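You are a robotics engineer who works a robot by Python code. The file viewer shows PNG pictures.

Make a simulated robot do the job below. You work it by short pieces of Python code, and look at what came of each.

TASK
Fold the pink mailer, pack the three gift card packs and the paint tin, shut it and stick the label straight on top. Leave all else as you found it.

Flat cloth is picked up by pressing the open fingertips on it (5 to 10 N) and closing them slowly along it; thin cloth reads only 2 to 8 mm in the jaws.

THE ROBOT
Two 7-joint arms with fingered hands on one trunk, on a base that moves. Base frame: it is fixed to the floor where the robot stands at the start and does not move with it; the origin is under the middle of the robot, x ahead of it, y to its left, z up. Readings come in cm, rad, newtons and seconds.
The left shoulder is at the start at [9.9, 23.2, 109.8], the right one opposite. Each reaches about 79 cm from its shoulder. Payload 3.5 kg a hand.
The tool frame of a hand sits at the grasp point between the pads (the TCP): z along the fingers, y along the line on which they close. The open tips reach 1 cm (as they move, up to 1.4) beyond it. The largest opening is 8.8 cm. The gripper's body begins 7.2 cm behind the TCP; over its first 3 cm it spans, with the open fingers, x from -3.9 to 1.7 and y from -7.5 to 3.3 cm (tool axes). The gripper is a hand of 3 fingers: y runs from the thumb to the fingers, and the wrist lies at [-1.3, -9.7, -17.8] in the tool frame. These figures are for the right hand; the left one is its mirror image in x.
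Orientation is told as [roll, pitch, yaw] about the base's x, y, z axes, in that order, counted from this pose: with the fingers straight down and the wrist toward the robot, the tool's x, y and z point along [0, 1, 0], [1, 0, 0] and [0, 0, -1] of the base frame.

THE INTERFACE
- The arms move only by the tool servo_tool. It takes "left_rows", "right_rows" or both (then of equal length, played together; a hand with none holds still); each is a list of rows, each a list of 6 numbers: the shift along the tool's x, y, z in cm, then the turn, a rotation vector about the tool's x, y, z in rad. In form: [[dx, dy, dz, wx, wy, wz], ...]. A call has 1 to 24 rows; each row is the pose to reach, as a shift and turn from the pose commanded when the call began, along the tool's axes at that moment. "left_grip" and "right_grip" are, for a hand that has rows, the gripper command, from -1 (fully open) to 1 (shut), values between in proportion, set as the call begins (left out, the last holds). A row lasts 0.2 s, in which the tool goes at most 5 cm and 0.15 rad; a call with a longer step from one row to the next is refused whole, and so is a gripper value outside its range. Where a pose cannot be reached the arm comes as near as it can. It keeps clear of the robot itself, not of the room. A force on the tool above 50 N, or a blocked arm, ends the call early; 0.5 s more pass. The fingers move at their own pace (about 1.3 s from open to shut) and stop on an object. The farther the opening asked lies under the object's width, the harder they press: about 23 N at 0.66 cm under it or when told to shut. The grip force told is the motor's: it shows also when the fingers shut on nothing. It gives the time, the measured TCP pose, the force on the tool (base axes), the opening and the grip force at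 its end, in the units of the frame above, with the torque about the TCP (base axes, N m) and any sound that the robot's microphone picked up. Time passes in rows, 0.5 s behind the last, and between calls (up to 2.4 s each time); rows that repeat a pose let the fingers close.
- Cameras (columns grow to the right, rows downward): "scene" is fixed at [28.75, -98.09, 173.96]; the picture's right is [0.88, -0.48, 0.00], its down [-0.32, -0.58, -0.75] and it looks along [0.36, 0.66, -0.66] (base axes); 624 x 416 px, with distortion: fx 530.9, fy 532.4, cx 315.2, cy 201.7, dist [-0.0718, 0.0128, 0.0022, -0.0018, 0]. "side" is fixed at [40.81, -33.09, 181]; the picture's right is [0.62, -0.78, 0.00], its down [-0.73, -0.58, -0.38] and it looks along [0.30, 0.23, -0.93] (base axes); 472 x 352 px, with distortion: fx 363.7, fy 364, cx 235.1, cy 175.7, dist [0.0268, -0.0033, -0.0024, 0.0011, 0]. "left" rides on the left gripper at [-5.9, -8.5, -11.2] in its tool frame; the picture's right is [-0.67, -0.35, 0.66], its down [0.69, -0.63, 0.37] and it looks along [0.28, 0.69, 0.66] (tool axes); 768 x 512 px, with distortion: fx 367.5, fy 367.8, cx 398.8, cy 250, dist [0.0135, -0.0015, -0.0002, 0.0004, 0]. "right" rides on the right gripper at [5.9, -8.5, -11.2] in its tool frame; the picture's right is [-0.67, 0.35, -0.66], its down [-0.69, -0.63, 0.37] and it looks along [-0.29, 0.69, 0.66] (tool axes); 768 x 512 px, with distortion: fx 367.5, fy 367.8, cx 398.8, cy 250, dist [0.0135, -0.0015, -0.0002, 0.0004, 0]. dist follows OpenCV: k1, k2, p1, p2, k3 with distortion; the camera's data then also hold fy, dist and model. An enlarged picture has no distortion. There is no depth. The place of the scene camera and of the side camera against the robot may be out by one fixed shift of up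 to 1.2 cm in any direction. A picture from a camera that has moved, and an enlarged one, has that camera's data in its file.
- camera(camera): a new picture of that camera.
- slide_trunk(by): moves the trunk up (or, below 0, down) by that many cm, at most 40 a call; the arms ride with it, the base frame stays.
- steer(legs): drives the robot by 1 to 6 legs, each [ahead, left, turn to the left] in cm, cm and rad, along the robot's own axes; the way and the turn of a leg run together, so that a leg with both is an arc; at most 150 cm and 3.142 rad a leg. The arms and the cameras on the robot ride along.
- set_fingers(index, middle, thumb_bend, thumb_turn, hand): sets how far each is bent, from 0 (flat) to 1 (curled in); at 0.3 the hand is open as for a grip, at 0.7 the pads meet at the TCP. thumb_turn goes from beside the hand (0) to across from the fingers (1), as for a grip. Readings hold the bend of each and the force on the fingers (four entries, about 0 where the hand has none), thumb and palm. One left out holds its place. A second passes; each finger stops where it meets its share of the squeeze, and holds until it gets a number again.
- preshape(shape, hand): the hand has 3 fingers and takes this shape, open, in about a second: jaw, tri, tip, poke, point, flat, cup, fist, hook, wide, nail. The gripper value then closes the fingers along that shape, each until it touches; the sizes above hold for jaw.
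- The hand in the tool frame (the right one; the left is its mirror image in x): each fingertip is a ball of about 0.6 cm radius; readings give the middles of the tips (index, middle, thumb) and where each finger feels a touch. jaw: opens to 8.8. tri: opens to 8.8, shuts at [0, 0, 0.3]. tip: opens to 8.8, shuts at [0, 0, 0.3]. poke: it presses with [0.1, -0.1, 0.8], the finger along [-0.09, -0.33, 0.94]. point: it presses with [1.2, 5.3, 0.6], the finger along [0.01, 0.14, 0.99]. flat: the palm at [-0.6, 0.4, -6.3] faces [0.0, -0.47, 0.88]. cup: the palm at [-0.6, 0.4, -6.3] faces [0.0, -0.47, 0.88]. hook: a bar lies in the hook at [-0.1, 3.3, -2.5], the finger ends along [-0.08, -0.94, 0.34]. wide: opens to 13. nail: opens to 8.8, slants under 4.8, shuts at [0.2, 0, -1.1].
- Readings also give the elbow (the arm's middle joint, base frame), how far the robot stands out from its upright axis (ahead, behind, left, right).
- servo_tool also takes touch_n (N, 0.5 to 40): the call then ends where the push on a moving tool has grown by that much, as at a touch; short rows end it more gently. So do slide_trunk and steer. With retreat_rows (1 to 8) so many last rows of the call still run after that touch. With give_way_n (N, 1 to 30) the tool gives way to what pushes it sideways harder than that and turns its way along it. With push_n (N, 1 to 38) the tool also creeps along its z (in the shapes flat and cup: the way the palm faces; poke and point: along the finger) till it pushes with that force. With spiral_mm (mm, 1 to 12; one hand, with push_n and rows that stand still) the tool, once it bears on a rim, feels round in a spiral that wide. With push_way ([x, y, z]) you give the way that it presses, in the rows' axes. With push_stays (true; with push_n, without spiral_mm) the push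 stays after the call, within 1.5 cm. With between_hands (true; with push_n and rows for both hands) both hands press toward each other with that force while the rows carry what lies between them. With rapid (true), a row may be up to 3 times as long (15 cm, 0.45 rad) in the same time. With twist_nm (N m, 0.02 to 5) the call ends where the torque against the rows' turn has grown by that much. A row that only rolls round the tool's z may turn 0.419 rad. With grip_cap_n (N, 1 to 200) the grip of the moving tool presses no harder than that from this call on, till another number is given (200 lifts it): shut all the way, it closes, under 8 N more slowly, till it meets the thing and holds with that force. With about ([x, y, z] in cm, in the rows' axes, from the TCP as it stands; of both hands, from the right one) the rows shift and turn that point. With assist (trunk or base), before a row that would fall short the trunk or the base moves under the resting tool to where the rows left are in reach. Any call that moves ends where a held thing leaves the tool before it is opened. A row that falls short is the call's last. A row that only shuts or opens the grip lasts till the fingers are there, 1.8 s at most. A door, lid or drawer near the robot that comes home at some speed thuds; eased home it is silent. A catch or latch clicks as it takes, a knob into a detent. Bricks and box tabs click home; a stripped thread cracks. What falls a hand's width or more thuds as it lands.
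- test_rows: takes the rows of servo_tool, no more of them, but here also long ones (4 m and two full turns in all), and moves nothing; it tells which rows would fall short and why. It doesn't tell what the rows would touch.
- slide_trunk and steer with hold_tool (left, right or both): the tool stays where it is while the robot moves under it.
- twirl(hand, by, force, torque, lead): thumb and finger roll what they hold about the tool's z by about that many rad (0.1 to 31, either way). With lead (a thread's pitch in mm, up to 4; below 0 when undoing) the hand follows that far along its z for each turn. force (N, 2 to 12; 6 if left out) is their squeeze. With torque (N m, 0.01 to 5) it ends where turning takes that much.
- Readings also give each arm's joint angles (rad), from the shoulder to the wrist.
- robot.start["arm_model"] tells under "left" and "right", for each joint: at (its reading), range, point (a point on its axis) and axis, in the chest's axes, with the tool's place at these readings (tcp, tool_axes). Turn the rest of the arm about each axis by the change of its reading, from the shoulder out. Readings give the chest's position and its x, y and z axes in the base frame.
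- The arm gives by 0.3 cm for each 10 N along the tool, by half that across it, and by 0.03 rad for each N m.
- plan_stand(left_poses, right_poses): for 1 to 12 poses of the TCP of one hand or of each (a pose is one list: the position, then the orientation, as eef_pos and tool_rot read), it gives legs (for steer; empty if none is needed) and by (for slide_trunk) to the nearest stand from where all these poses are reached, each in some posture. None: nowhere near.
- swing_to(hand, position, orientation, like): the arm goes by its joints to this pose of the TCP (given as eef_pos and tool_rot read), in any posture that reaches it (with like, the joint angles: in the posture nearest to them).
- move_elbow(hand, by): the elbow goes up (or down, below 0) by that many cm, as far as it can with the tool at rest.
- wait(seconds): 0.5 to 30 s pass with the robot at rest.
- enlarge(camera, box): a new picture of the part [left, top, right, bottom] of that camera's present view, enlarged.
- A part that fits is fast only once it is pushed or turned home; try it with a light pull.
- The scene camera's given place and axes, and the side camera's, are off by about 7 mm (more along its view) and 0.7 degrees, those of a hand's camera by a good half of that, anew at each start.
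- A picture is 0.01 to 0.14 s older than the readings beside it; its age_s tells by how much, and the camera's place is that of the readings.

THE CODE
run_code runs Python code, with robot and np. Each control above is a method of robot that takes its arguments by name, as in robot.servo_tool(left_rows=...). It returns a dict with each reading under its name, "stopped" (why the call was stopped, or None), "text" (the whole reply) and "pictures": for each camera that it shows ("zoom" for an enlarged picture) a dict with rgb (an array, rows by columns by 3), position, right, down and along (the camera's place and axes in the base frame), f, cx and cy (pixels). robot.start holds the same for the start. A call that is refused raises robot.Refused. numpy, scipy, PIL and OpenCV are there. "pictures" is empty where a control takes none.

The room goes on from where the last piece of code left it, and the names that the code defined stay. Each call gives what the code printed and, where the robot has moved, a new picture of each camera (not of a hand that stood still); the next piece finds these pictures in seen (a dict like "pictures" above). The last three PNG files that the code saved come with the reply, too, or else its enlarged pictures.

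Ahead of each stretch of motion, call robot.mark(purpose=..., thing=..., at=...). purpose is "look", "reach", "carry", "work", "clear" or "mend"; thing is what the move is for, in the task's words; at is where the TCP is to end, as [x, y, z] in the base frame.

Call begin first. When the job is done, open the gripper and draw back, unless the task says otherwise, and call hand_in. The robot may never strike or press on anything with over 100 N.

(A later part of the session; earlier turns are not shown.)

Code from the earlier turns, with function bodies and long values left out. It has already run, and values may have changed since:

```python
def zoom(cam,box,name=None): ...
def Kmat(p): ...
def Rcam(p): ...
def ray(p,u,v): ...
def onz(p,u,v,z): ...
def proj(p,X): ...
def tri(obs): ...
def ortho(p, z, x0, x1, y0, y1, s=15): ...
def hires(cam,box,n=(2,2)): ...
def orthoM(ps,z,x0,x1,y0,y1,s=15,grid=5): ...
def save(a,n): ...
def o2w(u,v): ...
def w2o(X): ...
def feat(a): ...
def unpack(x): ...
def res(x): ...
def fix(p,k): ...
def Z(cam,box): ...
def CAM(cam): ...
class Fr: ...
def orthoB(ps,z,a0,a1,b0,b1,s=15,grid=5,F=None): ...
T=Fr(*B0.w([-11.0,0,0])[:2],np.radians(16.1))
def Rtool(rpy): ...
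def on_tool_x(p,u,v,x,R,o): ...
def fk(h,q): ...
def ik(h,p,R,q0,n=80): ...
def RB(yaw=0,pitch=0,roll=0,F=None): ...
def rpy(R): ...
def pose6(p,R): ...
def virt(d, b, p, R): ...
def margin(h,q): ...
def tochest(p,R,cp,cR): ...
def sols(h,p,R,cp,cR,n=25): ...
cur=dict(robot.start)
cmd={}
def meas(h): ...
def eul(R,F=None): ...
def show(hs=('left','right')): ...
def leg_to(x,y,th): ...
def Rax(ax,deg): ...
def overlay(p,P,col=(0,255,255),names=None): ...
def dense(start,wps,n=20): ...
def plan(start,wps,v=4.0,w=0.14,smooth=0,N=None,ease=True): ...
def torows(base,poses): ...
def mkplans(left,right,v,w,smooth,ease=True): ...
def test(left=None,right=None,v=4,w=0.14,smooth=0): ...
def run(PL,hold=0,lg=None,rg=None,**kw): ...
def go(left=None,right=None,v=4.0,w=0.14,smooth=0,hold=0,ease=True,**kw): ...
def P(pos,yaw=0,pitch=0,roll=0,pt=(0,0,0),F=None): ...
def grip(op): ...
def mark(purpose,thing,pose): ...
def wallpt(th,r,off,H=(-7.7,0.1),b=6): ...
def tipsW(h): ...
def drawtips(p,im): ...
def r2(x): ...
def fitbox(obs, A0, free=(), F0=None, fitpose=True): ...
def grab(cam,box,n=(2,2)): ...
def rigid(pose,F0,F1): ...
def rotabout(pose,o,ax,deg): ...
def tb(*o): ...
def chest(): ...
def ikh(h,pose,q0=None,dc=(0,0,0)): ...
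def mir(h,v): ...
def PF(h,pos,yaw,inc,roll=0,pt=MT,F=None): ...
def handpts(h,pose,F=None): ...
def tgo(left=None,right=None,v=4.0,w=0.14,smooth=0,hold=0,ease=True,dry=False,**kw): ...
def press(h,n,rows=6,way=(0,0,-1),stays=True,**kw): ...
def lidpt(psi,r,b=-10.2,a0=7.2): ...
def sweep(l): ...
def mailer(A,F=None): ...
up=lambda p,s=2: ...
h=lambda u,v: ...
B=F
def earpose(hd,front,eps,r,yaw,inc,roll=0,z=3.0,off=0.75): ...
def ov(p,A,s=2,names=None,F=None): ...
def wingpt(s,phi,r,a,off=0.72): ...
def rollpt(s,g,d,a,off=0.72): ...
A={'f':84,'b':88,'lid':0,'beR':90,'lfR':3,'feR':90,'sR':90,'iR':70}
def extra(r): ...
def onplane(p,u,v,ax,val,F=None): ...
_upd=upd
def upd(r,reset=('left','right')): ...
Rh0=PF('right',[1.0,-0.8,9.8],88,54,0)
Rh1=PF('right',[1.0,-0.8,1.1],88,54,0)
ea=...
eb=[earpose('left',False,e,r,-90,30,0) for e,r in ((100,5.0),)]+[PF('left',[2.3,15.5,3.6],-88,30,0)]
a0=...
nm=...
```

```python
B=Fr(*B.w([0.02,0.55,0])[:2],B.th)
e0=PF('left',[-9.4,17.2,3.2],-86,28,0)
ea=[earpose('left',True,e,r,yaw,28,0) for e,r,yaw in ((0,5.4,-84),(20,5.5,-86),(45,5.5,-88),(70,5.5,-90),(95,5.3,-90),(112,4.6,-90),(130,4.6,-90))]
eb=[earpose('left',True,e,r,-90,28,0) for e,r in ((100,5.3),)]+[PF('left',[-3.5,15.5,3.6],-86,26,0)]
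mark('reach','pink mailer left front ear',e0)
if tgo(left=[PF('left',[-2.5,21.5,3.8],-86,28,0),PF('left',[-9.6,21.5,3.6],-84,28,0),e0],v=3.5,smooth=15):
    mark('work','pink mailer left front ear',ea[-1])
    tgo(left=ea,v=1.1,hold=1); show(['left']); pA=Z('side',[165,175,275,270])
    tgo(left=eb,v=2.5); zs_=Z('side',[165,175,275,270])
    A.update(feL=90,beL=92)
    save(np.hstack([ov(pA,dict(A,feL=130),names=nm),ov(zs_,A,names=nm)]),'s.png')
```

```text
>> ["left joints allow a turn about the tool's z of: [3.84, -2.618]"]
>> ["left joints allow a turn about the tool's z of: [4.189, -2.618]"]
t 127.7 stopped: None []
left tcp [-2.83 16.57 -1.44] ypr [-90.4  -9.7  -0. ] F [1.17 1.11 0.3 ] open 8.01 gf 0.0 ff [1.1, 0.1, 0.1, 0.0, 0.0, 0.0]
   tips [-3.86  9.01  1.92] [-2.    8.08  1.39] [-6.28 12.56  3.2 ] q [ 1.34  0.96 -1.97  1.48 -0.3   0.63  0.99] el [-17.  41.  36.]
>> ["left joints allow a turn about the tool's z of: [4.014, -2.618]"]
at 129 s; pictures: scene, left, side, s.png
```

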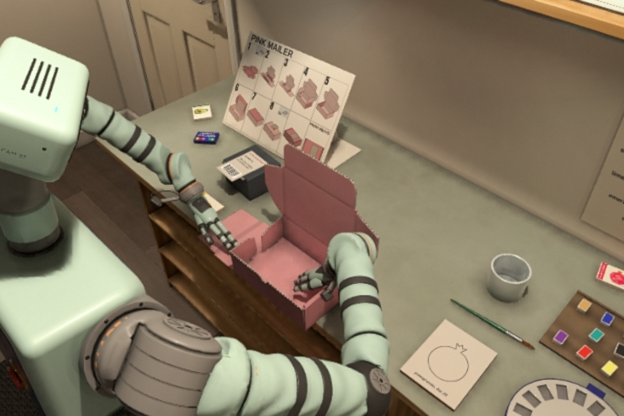

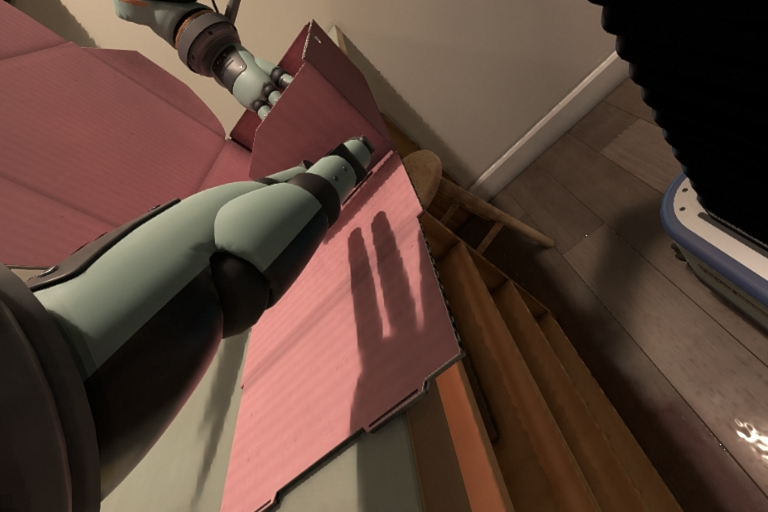

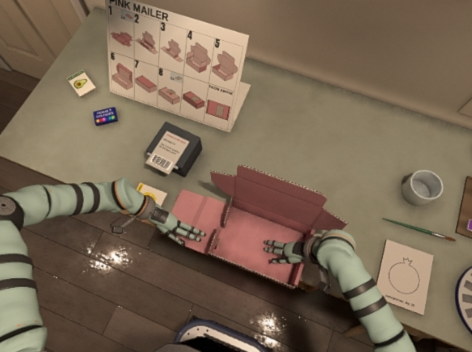

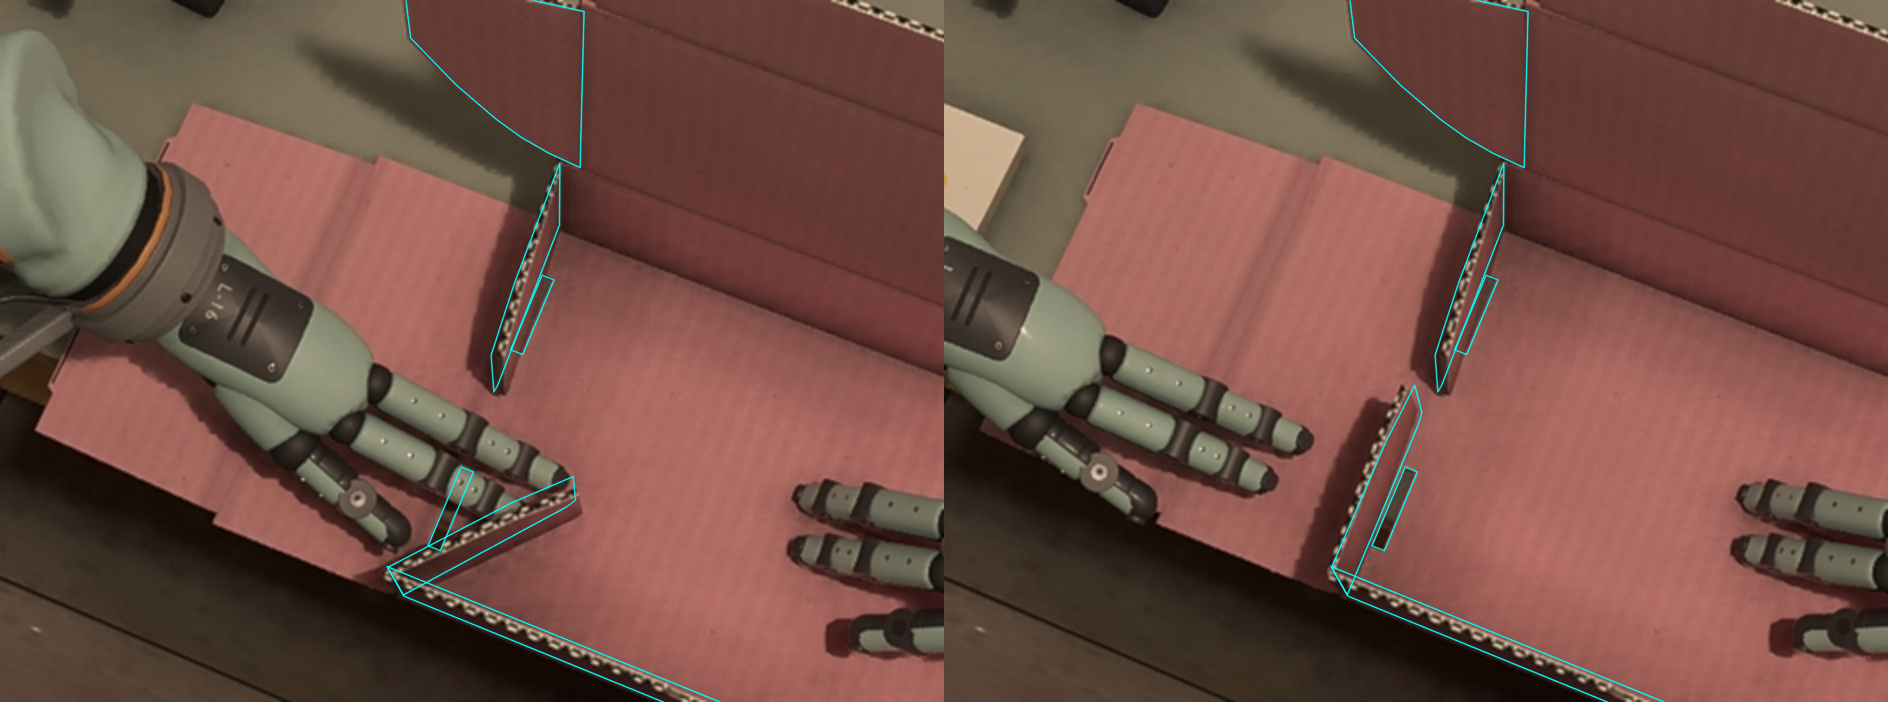

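```python
_run=run
def run(PL,**kw):
    r=_run(PL,**kw)
    for hh in PL:
        if np.linalg.norm(cur[hh+'_force'])<1.8 and np.linalg.norm(meas(hh)[0]-cmd[hh][0])>0.22: cmd[hh]=meas(hh)
    return r
cmd['left']=meas('left')
WTL=np.array([0.2,7.0,-1.15])
u0=PF('left',[-8,22,4.5],-66,20,0); u1=P([-10.2,26.8,-1.0],-50,-38,pt=WTL); u3=P([-6.2,24.0,-1.7],-50,-38,pt=WTL)
upL=[P(wingpt(1,ph,r,a),yaw,pi,pt=WTL) for ph,r,a,yaw,pi in ((10,12.2,-6.1,-50,-38),(25,12.3,-4.8,-55,-33),(45,12.5,-2.8,-68,-24),(65,12.5,-1.0,-82,-15),(80,12.4,-0.6,-88,-12),(90,12.3,-0.4,-90,-10))]
for x in [u0,u1,u3]+upL: print(handpts('left',x,T))
print(tgo(left=[u0,u1,u3]+upL,dry=True))
mark('reach','pink mailer left side wall',u3)
if tgo(left=[u0,u1],v=3.5,smooth=15):
    upd(robot.preshape(shape='wide',hand='left'),reset=()); print(cur['left_fingertips']); show(['left'])
    pl_=CAM('left'); save(drawtips(pl_,overlay(pl_,mailer(A),names=['iL','sL'])),'l.png')
```

```text
i[-5.6 23.3  4.6] m[-3.6 23.4  4. ] th[-9.4 25.7  5.2] mcp[-7.6 30.   7. ] fl[-9.8 38.   9.1] wr[-12.7  44.3  13.3] cam[-18.1  38.9   8.1]
i[-6.5 27.   0.3] m[-4.5 27.6  0. ] th[-10.8  28.3  -0.2] mcp[-10.5  33.2   0.5] fl[-15.   40.5   0. ] wr[-20.2  46.5   1.8] cam[-23.   38.7  -2.3]
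i[-2.5 24.2 -0.4] m[-0.5 24.8 -0.7] th[-6.8 25.5 -0.9] mcp[-6.5 30.5 -0.2] fl[-11.   37.7  -0.7] wr[-16.1  43.7   1.1] cam[-18.9  35.9  -3. ]
i[-2.4 24.3  2.8] m[-0.4 24.8  2.5] th[-6.7 25.5  2.3] mcp[-6.4 30.5  3.1] fl[-10.9  37.8   2.5] wr[-16.   43.8   4.3] cam[-18.8  36.    0.2]
i[-1.1 23.6  5.9] m[ 0.9 24.   5.6] th[-5.3 25.2  5.7] mcp[-4.5 30.1  6.8] fl[-8.4 37.7  7. ] wr[-12.9  44.    9.5] cam[-16.6  36.8   5. ]
i[ 0.8 21.5  9.6] m[ 2.8 21.5  9.1] th[-2.9 24.  10. ] mcp[-1.  28.4 11.6] fl[-3.  36.6 13.2] wr[-5.8 43.3 16.8] cam[-11.3  37.8  11.8]
i[ 2.4 18.2 12.2] m[ 4.4 17.8 11.6] th[-0.5 21.4 13.2] mcp[ 2.4 24.9 15.3] fl[ 2.5 33.  18.1] wr[ 1.6 39.5 22.9] cam[-5.2 36.3 17.5]
i[ 2.8 15.2 13.3] m[ 4.6 14.6 12.6] th[ 0.2 18.6 14.4] mcp[ 3.5 21.7 16.7] fl[ 4.4 29.6 19.9] wr[ 4.1 35.9 25. ] cam[-3.  33.7 19.5]
i[ 2.9 13.  13.4] m[ 4.8 12.4 12.8] th[ 0.5 16.6 14.7] mcp[ 3.9 19.4 17.1] fl[ 5.1 27.1 20.6] wr[ 5.1 33.3 25.9] cam[-2.1 31.5 20.3]
16 rows; every row is in reach
True
>> ["left joints allow a turn about the tool's z of: [3.491, -2.094]"]
[[-0.59, 6.96, -1.26], [0.86, 7.14, -1.15], [-1.01, -6.1, -0.61]]
t 131.6 stopped: None []
left tcp [-13.46  30.33  -6.14] ypr [-49.9 -38.   -0. ] F [-0.4 -0.3  0.7] open 10.84 gf 0.1 ff [0.1, 0.0, 0.1, 0.1, 0.0, 0.0]
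   tips [-10.88  26.35  -0.86] [-9.64 27.12 -0.83] [-17.57  33.64  -9.42] q [ 0.29  1.25 -1.25  1.53  0.38  0.91 -0.02] el [-38.  51.  27.]
at 132 s; pictures: scene, left, side, l.png
```

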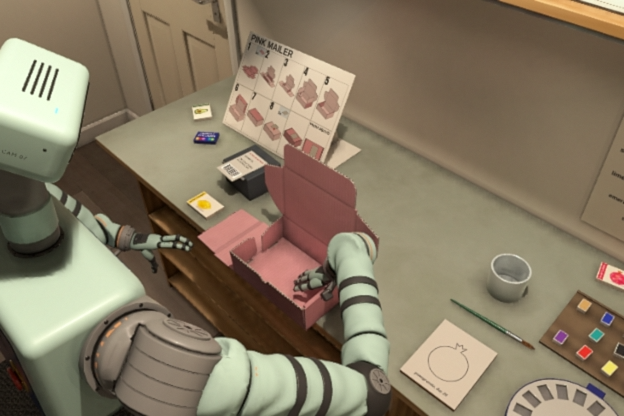

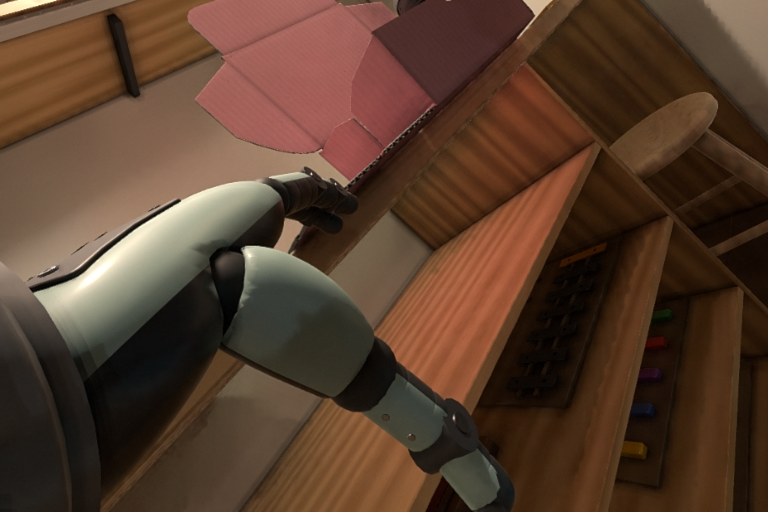

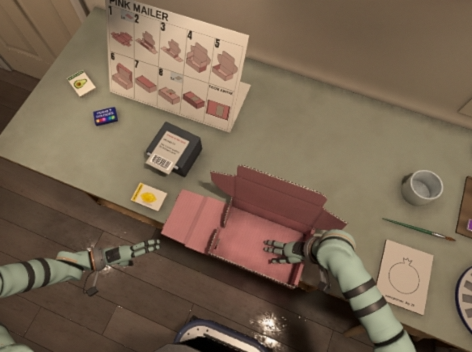

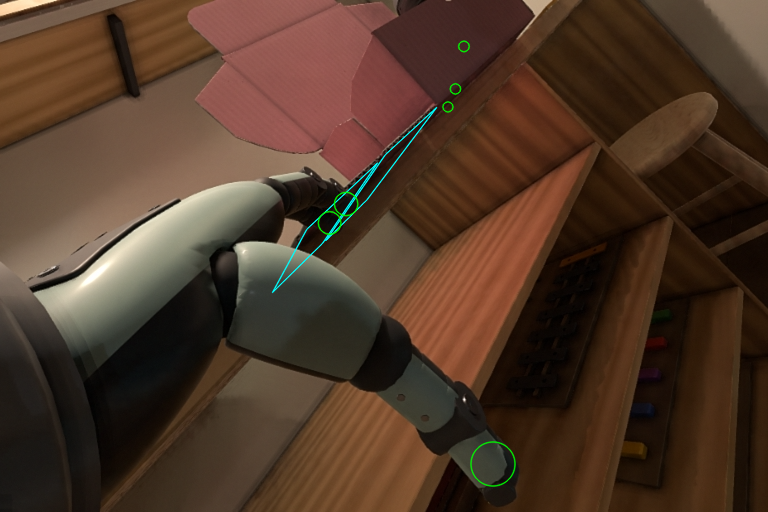

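```python
u2=P([-8.6,25.8,-1.9],-50,-38,pt=WTL); u3=P([-6.2,24.0,-1.9],-50,-38,pt=WTL)
mark('work','pink mailer left side wall',upL[-1])
tgo(left=[u2,u3]+upL,v=1.3,smooth=4); show(); print(cur['left_fingertips'],cur.get('left_touch'))
zs_=Z('side',[165,165,285,280]); save(ov(zs_,dict(A,sL=86,iL=8),names=['sL','iL','feL','beL','slot0L','lfL']),'s.png'); save(CAM('right')['rgb'],'r.png')
```

```text
>> ["left joints allow a turn about the tool's z of: [6.283, -3.316]"]
t 136.8 stopped: None []
left tcp [-0.52 19.46 10.02] ypr [-89.9 -10.1   0.3] F [1.18 0.8  0.9 ] open 12.88 gf 0.0 ff [0.6, 0.4, 0.0, 0.0, 0.1, 0.0]
   tips [-1.01 12.77 12.41] [ 0.55 12.65 12.35] [-0.41 26.67  9.88] q [ 1.58  1.17 -1.97  1.62 -0.45  0.79  1.16] el [-19.  43.  43.]
right tcp [ -0.25 -10.1    0.81] ypr [88.  11.7 -0.3] F [-0.26  2.27 12.9 ] open 0.0 gf 0.0 ff [0.1, 12.6, 0.1, 0.0, 0.0, 0.0]
   tips [-1.01 -1.66  1.2 ] [ 0.97 -1.1   0.55] [-3.51 -4.59  3.64] q [ 0.81  0.59 -0.81  1.53  1.63 -1.51 -0.27] el [-20. -36.  20.]
[[-0.5, 7.01, -1.18], [1.06, 7.12, -1.09], [0.13, -7.12, -1.12]] [[-0.85, 7.67, -0.9], [1.01, 7.66, -0.91], None]
at 137 s; pictures: scene, left, side, s.png, r.png
```

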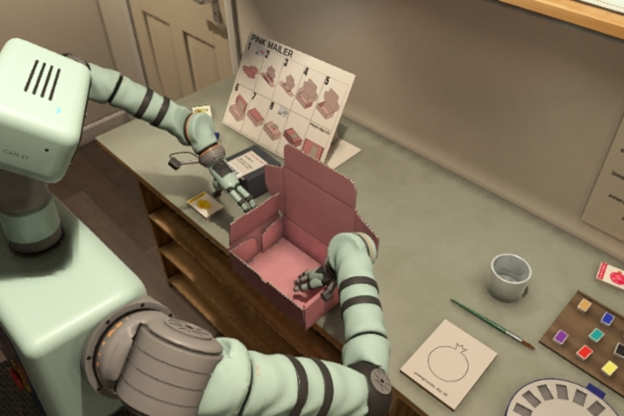

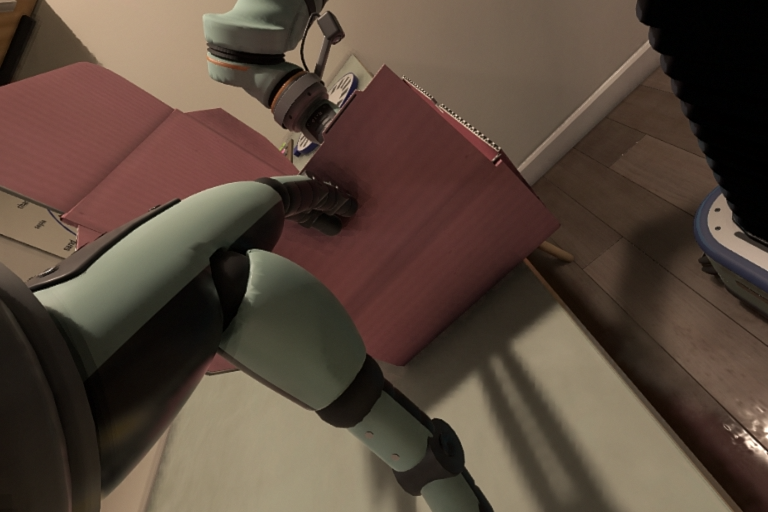

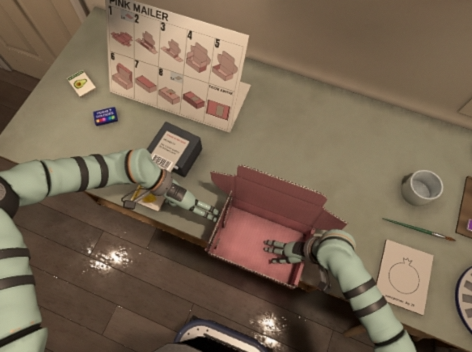

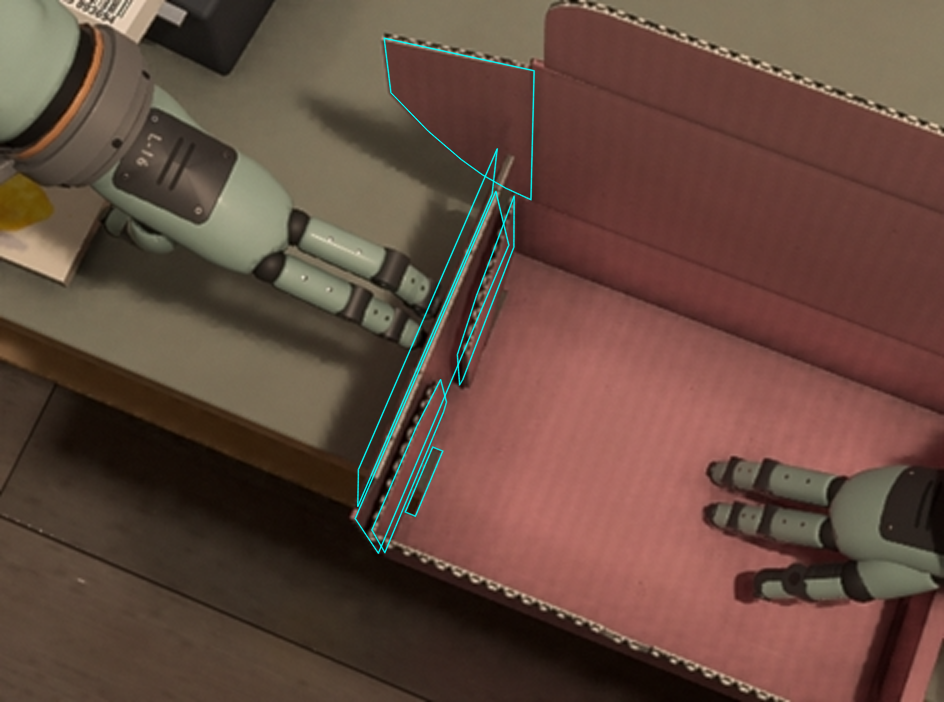

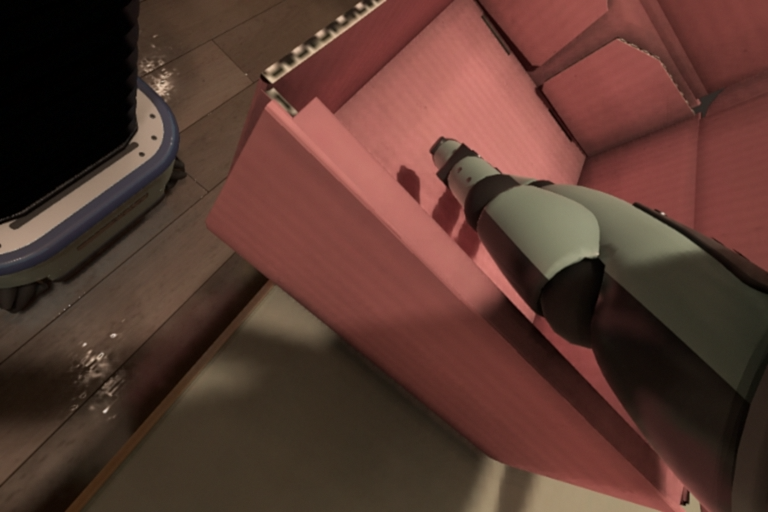

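```python
FT=np.array([0.2,3.4,0.3])
def xz(x,z,pi): return P([0.0,11.9-x,z],-90,pi,pt=FT)
ro=[xz(-0.6,12.4,-10),xz(1.5,12.7,-9),xz(3.8,11.9,-7),xz(5.25,10.0,-4),xz(5.5,7.7,-1),xz(5.9,5.5,1),xz(6.0,3.9,2),xz(5.0,2.9,3),xz(3.75,2.3,3)]
for x in ro: print(B.l(x[0]))
mark('work','pink mailer left inner panel',ro[-1])
ok=tgo(left=ro[:1],v=2.0,lg=0.138,ease=False)
ok=ok and tgo(left=ro[1:7],v=0.9)
show(); print(cur['left_fingertips'],cur.get('left_touch'))
zs_=Z('side',[175,175,285,280]); save(ov(zs_,dict(A,sL=90,iL=135),names=['sL','iL','stL']),'s.png'); save(CAM('right')['rgb'],'r.png')
```

```text
[-0.2  15.9  12.11]
[-0.2  13.81 12.46]
[-0.2  11.51 11.78]
[-0.2  10.06 10.06]
[-0.2   9.8   7.94]
[-0.2   9.39  5.86]
[-0.2   9.29  4.32]
[-0.2  10.28  3.38]
[-0.2  11.53  2.78]
>> ["left joints allow a turn about the tool's z of: [6.283, -3.316]"]
>> ["left joints allow a turn about the tool's z of: [4.712, -2.967]"]
t 141.5 stopped: None []
left tcp [-0.17  9.1   4.42] ypr [-89.8   1.8   0.1] F [0.62 0.34 2.3 ] open 5.55 gf 0.0 ff [0.4, 1.7, 0.0, 0.0, 0.6, 0.0]
   tips [-0.65  5.68  4.02] [0.73 5.64 4.06] [-0.15 12.65  4.29] q [ 1.7   0.77 -2.14  1.56 -0.46  0.46  1.57] el [-12.  33.  43.]
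right tcp [ -0.16 -10.19   0.85] ypr [87.9 11.5 -0.1] F [ 0.02  1.46 13.3 ] open 0.0 gf 0.0 ff [0.0, 13.7, 0.0, 0.1, 0.0, 0.0]
   tips [-0.89 -1.75  1.27] [ 1.03 -1.19  0.61] [-3.4  -4.68  3.7 ] q [ 0.81  0.59 -0.81  1.53  1.63 -1.51 -0.28] el [-20. -36.  20.]
[[-0.49, 3.43, 0.29], [0.89, 3.47, 0.25], [0.03, -3.54, 0.24]] [[-0.47, 3.02, 0.82], [0.99, 3.49, 0.96], [-0.01, -2.97, 0.21]]
at 142 s; pictures: scene, left, side, s.png, r.png
```

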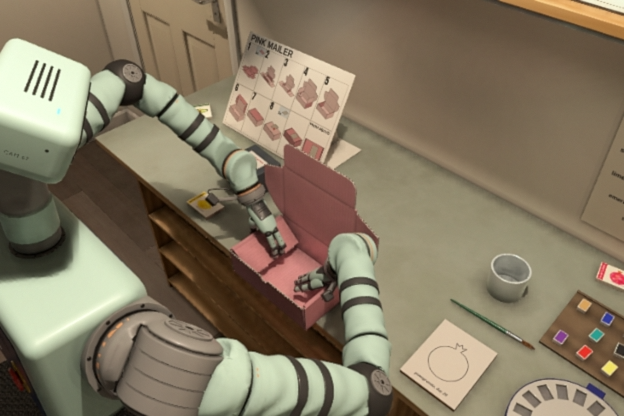

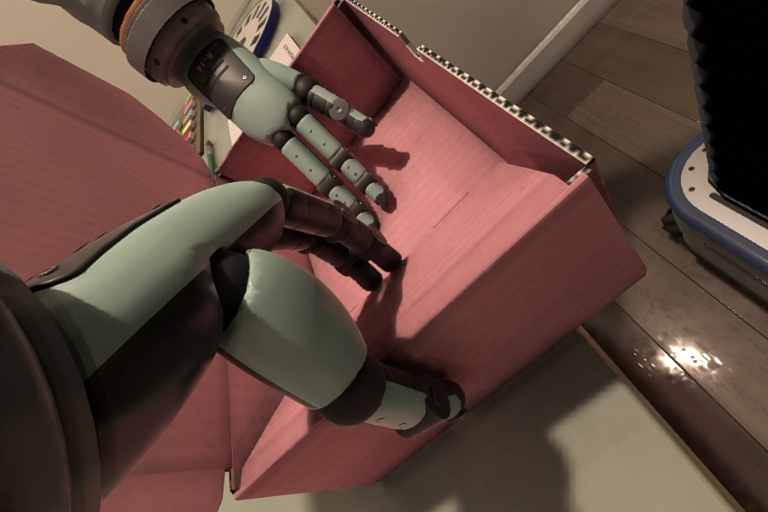

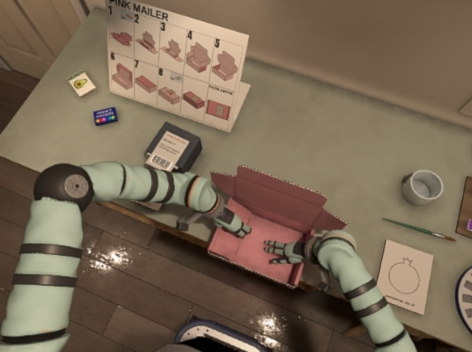

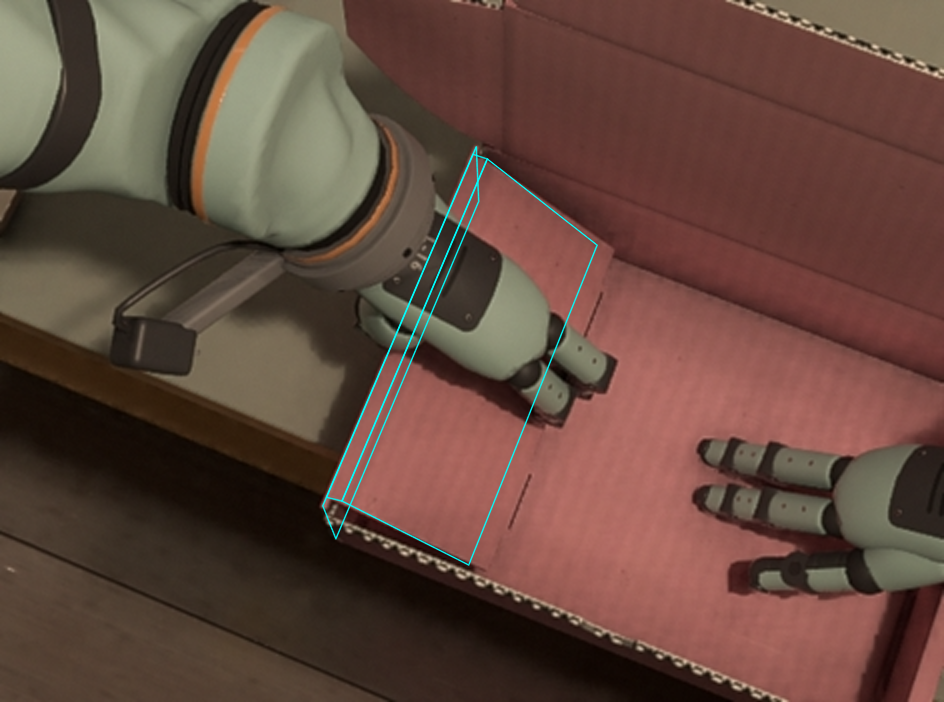

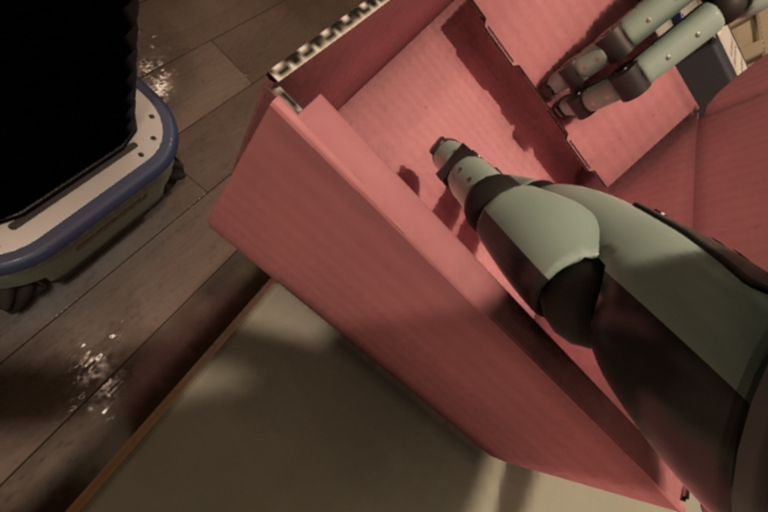

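```python
ok=tgo(left=[xz(5.0,3.3,3),xz(3.8,2.5,3)],v=0.6); show(['left'])
r=run({'left':[cmd['left']]*4},lg=1,grip_cap_n=200); show(['left']); print(cur['left_fingertips'])
th=np.array(cur['left_fingertips'][2]); pth=B.l(cmd['left'][0]+cmd['left'][1]@th)
if cur['left_opening']>1.4:
    r=go(left=[P(pth+[0,0.35,0],-90,-10,pt=th)],v=0.3,w=0.045,hold=1); show(); print(cur['left_fingertips'])
zs_=Z('side',[175,175,285,280]); save(ov(zs_,dict(A,sL=90,iL=180),names=['iL','stL','slot0L','slot1L']),'s.png'); save(Z('right',[420,0,720,200])['rgb'],'r.png')
```

```text
>> ["left joints allow a turn about the tool's z of: [4.712, -2.269]"]
t 143.2 stopped: None []
left tcp [-0.04 11.38  2.99] ypr [-89.9   3.    0.2] F [ 0.57 -1.94  0.3 ] open 5.92 gf 0.1 ff [1.5, 0.6, 0.0, 0.0, 0.0, 0.0]
   tips [-0.59  7.99  2.35] [0.85 7.88 2.43] [-0.05 14.93  2.97] q [ 1.67  0.79 -2.15  1.54 -0.48  0.48  1.52] el [-13.  34.  42.]
>> ["left joints allow a turn about the tool's z of: [4.712, -2.269]"]
t 146.9 stopped: None []
left tcp [-0.1  11.68  2.9 ] ypr [-89.8   3.    0.1] F [-0.83  4.21  0.3 ] open 2.63 gf 22.7 ff [9.0, 4.0, 0.1, 0.0, 18.5, 0.1]
   tips [-0.58  9.01  2.52] [0.9  8.87 2.55] [-0.05 12.2   2.86] q [ 1.67  0.79 -2.15  1.54 -0.48  0.48  1.52] el [-13.  34.  42.]
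[[-0.49, 2.68, 0.24], [0.98, 2.83, 0.2], [0.05, -0.52, 0.07]]
>> ["left joints allow a turn about the tool's z of: [4.363, -2.443]"]
t 149.0 stopped: None []
left tcp [ 0.06 12.01  2.9 ] ypr [-89.6  -9.6   0.3] F [0.16 2.98 0.1 ] open 2.18 gf 23.0 ff [8.5, 4.1, 0.0, 0.1, 17.6, 0.0]
   tips [-0.57  9.5   3.01] [0.98 9.57 3.11] [ 0.05 12.23  2.75] q [ 1.44  0.92 -1.91  1.5  -0.43  0.6   1.25] el [-15.  39.  38.]
right tcp [ -0.06 -10.44   0.83] ypr [87.7 12.  -0.1] F [-0.84 -2.46 12.7 ] open 0.0 gf 0.0 ff [0.0, 11.9, 0.1, 0.1, 0.0, 0.0]
   tips [-0.77 -2.    1.18] [ 1.2  -1.51  0.55] [-3.28 -4.89  3.64] q [ 0.81  0.6  -0.81  1.53  1.63 -1.52 -0.27] el [-20. -36.  21.]
[[-0.65, 2.49, 0.3], [0.9, 2.44, 0.2], [-0.01, -0.25, 0.11]]
at 149 s; pictures: scene, left, side, s.png, r.png
```

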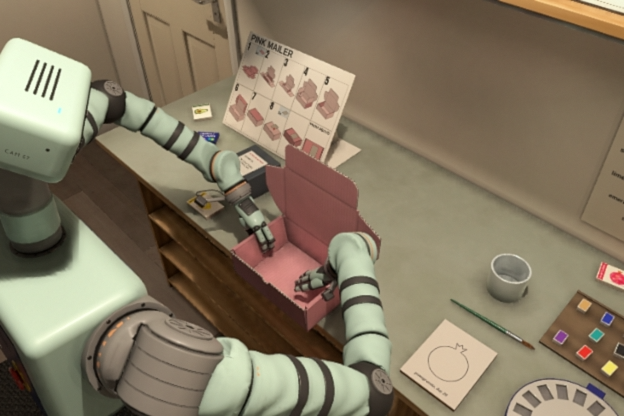

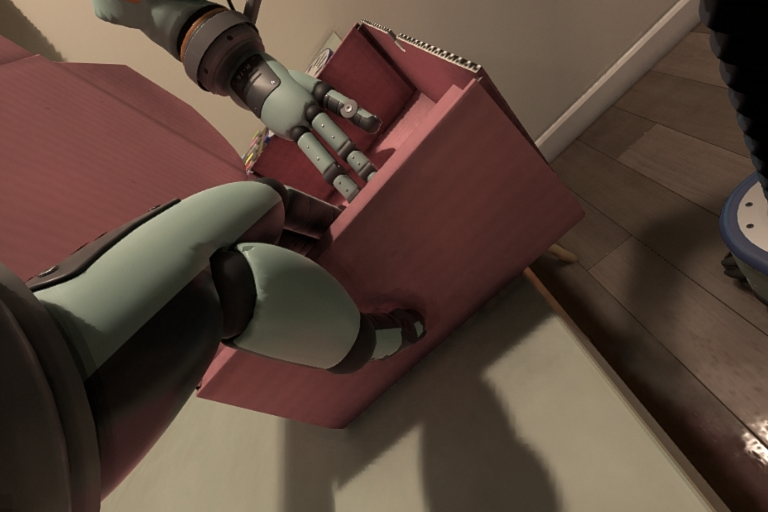

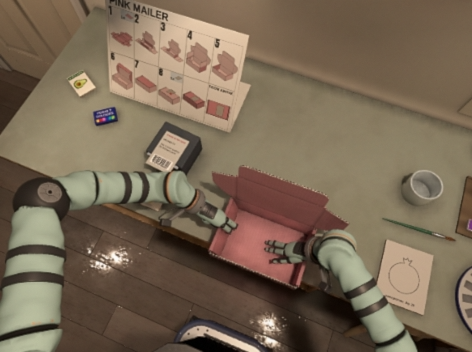

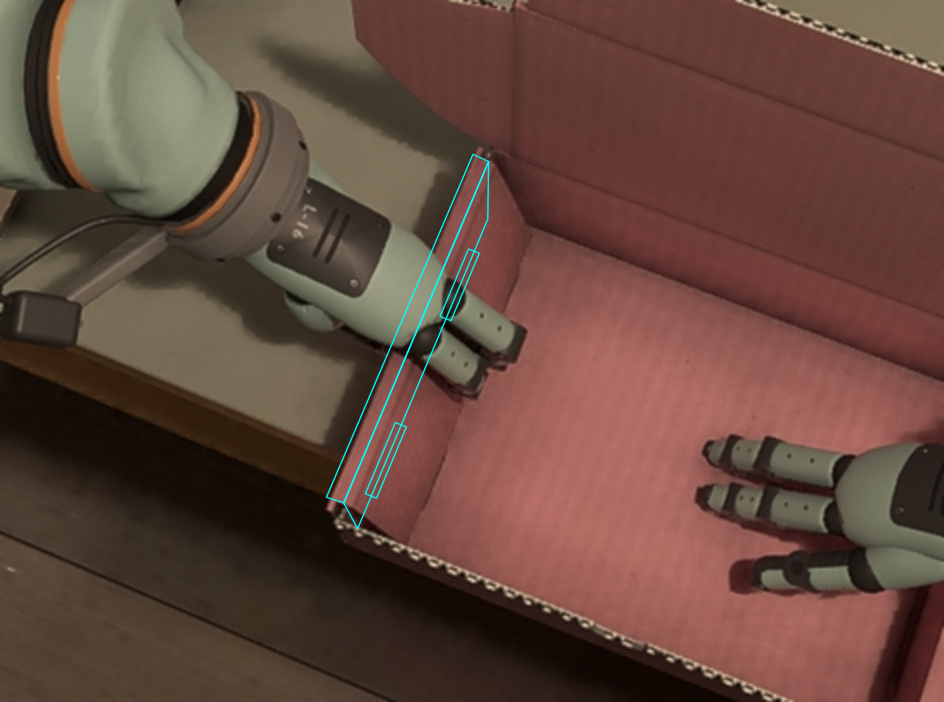

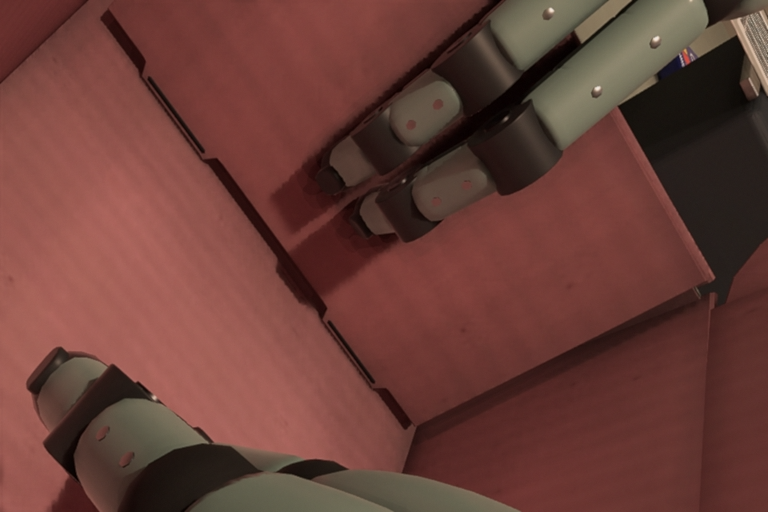

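```python
r=go(left=[P(pth+[0,1.0,0.1],-90,-20,pt=th)],v=0.3,w=0.04,hold=1); show(); print(cur['left_fingertips'])
zs_=Z('side',[175,175,285,280]); save(ov(zs_,dict(A,sL=90,iL=180),names=['iL','stL','slot0L','slot1L']),'s.png'); save(Z('right',[420,0,720,200])['rgb'],'r.png')
```

```text
>> ["left joints allow a turn about the tool's z of: [4.189, -2.618]"]
t 152.6 stopped: None []
left tcp [ 0.13 12.47  3.04] ypr [-89.8 -18.9   0. ] F [ 1.29  1.18 -2.5 ] open 1.54 gf 23.1 ff [12.8, 3.7, 0.1, 0.0, 19.5, 0.0]
   tips [-0.38 10.47  3.54] [ 1.1  10.4   3.56] [ 0.14 12.56  2.8 ] q [ 1.28  0.96 -1.75  1.44 -0.38  0.75  1.04] el [-17.  41.  35.]
right tcp [ -0.19 -10.23   0.71] ypr [87.8 12.1 -0.1] F [-0.42 -1.75 12.  ] open 0.0 gf 0.1 ff [0.0, 11.8, 0.0, 0.0, 0.1, 0.0]
   tips [-0.92 -1.79  1.05] [ 1.05 -0.84  0.66] [-3.42 -4.69  3.51] q [ 0.81  0.59 -0.81  1.53  1.63 -1.52 -0.27] el [-20. -36.  21.]
[[-0.52, 2.05, 0.17], [0.96, 2.13, 0.18], [0.01, -0.17, 0.2]]
at 153 s; pictures: scene, left, side, s.png, r.png
```

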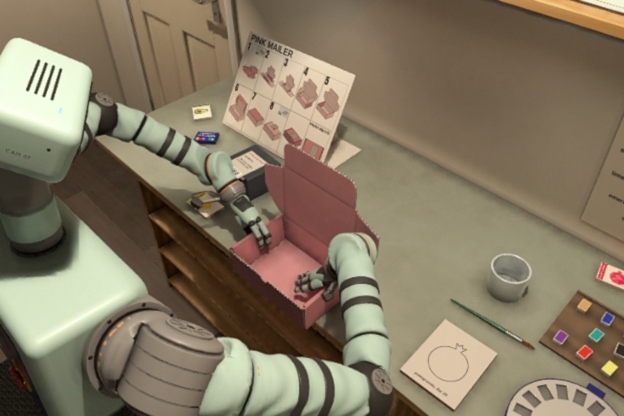

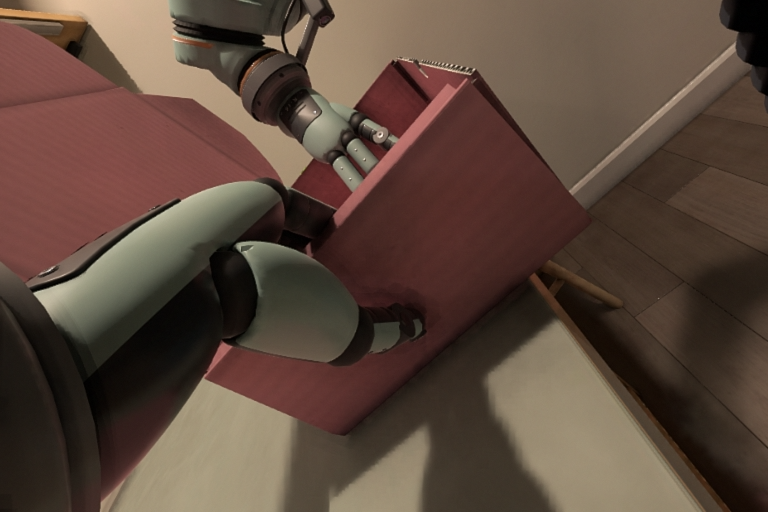

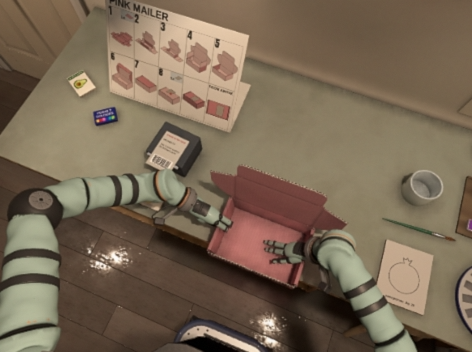

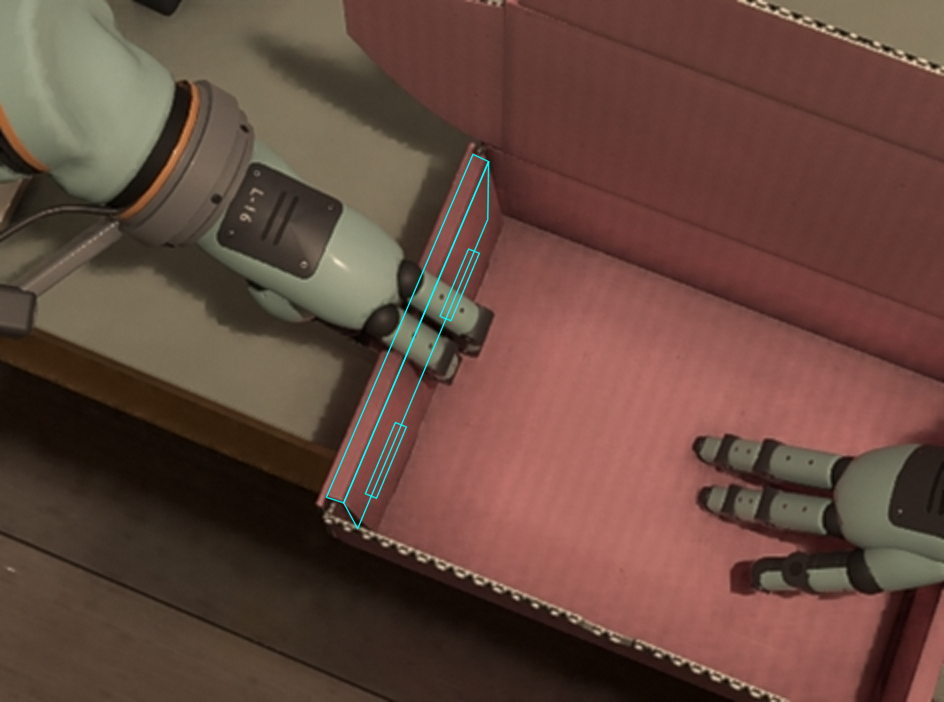

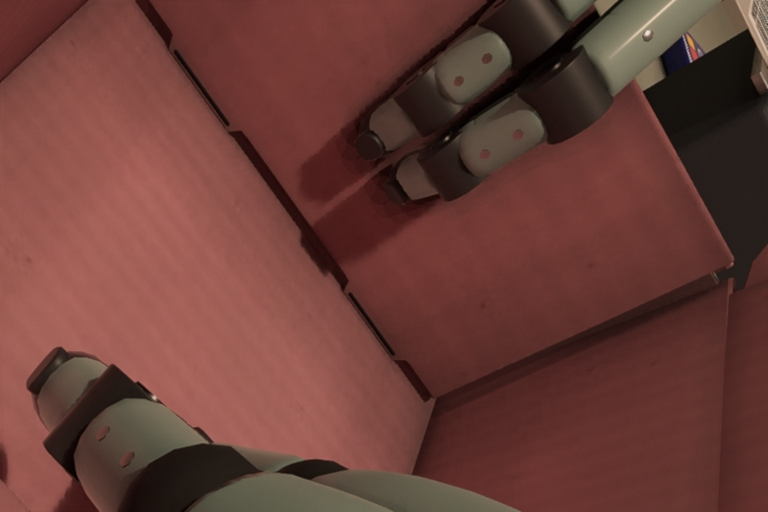

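```python
r=robot.wait(seconds=2); upd(r,reset=()); print(extra(r)); show(); print(cur['left_fingertips'])
zs_=Z('side',[195,190,255,265]); save(ov(zs_,dict(A,sL=90,iL=180),names=['iL','stL','slot0L','slot1L']),'s.png'); save(Z('right',[420,0,720,200])['rgb'],'r.png')
```

```text
[]
t 154.6 stopped: None []
left tcp [ 0.11 12.46  3.02] ypr [-89.7 -19.    0.1] F [ 0.02 -0.63 -4.1 ] open 1.54 gf 23.0 ff [12.8, 3.6, 0.0, 0.1, 18.0, 0.1]
   tips [-0.4  10.47  3.53] [ 1.08 10.4   3.55] [ 0.1  12.47  2.75] q [ 1.28  0.96 -1.74  1.44 -0.38  0.75  1.04] el [-18.  41.  35.]
right tcp [ -0.18 -10.12   0.66] ypr [87.8 11.4 -0.2] F [ 0.58  2.64 14.2 ] open 0.0 gf 0.0 ff [0.1, 14.0, 0.0, 0.0, 0.0, 0.0]
   tips [-0.91 -1.68  1.09] [ 1.04 -0.93  0.59] [-3.42 -4.61  3.52] q [ 0.81  0.59 -0.81  1.53  1.63 -1.51 -0.28] el [-20. -36.  21.]
[[-0.52, 2.05, 0.17], [0.96, 2.13, 0.18], [-0.01, -0.09, 0.25]]
at 155 s; pictures: scene, side, s.png, r.png
```

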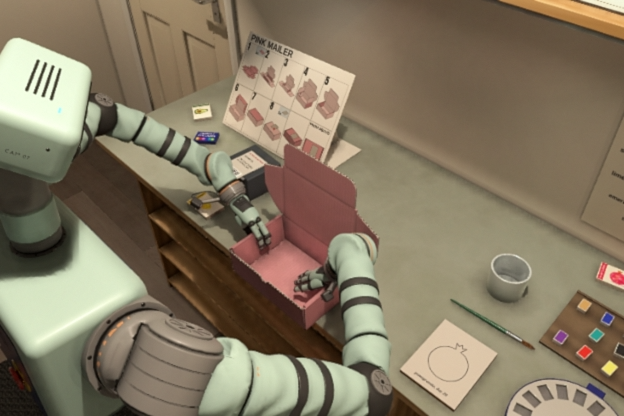

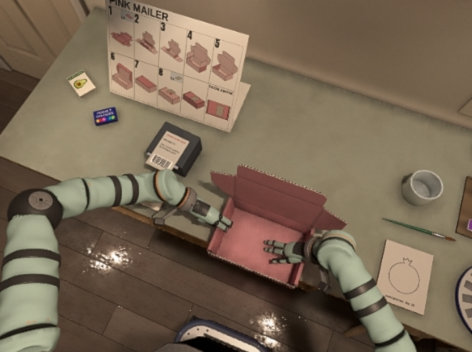

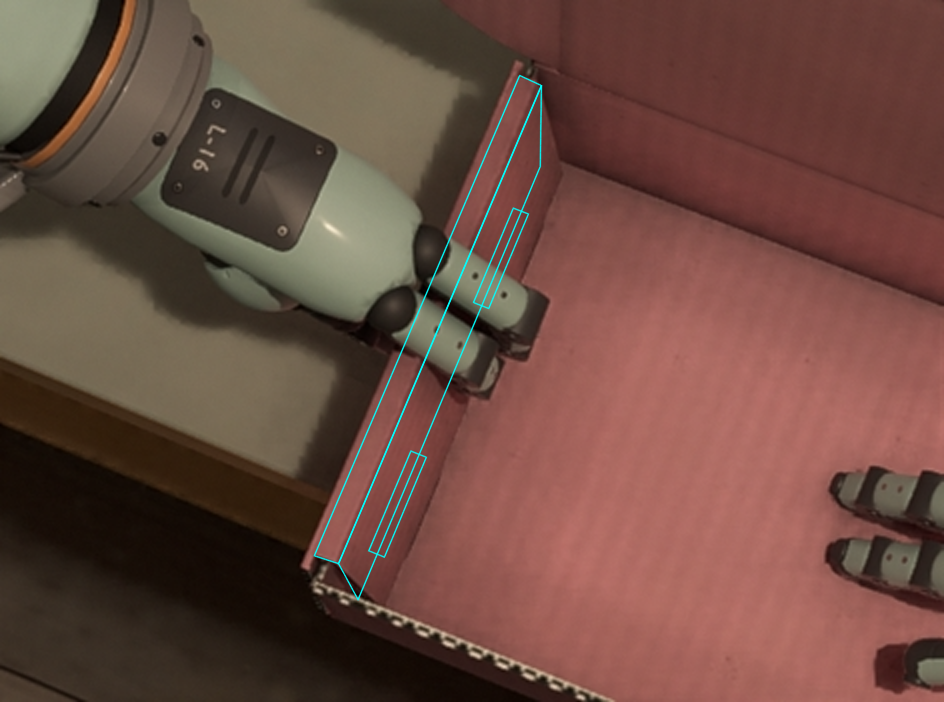

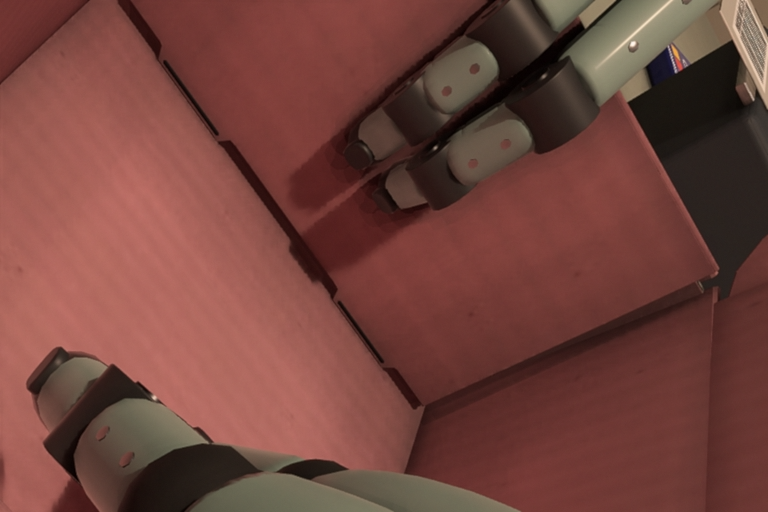

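```python
g1=P([0.0,11.55,1.95],-90,2)
mark('mend','pink mailer left inner panel',g1)
run({'left':[cmd['left']]},lg=0.5)
tgo(left=[g1],v=0.6,w=0.12); show(['left'])
r=run({'left':[cmd['left']]*3},lg=1); show(['left']); print(cur['left_fingertips'])
th=np.array(cur['left_fingertips'][2]); pth=B.l(cmd['left'][0]+cmd['left'][1]@th)
if cur['left_opening']>1.05:
    r=go(left=[P(pth+[0,0.6,0],-90,-10,pt=th)],v=0.3,w=0.05,hold=1); show(); print(cur['left_fingertips'])
zs_=Z('side',[195,190,255,265]); save(ov(zs_,dict(A,sL=90,iL=180),names=['iL','stL','slot0L','slot1L']),'s.png'); save(Z('right',[420,0,720,200])['rgb'],'r.png')
```

```text
>> ["left joints allow a turn about the tool's z of: [4.189, -2.618]"]
>> ["left joints allow a turn about the tool's z of: [4.712, -2.269]"]
t 157.5 stopped: None []
left tcp [-0.14 11.46  1.92] ypr [-90.    1.8   0.1] F [ 0.18  0.26 -0.8 ] open 3.3 gf 0.0 ff [0.0, 0.0, 0.1, 0.1, 0.0, 0.0]
   tips [-0.65  9.28  1.55] [0.78 9.31 1.6 ] [-0.12 13.8   1.69] q [ 1.62  0.8  -2.12  1.52 -0.49  0.48  1.5 ] el [-13.  35.  41.]
>> ["left joints allow a turn about the tool's z of: [4.712, -2.269]"]
t 159.3 stopped: None []
left tcp [-0.18 11.5   1.88] ypr [-90.    1.7  -0.1] F [-2.75  0.93  0.2 ] open 0.85 gf 22.7 ff [13.9, 6.1, 0.1, 0.1, 19.0, 0.0]
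   tips [-0.33 10.69  1.63] [ 0.76 10.73  1.59] [-0.13 12.26  1.9 ] q [ 1.62  0.8  -2.12  1.52 -0.49  0.49  1.49] el [-13.  35.  41.]
[[-0.15, 0.82, 0.23], [0.94, 0.78, 0.26], [0.05, -0.76, 0.0]]
at 159 s; pictures: scene, left, side, s.png, r.png
```

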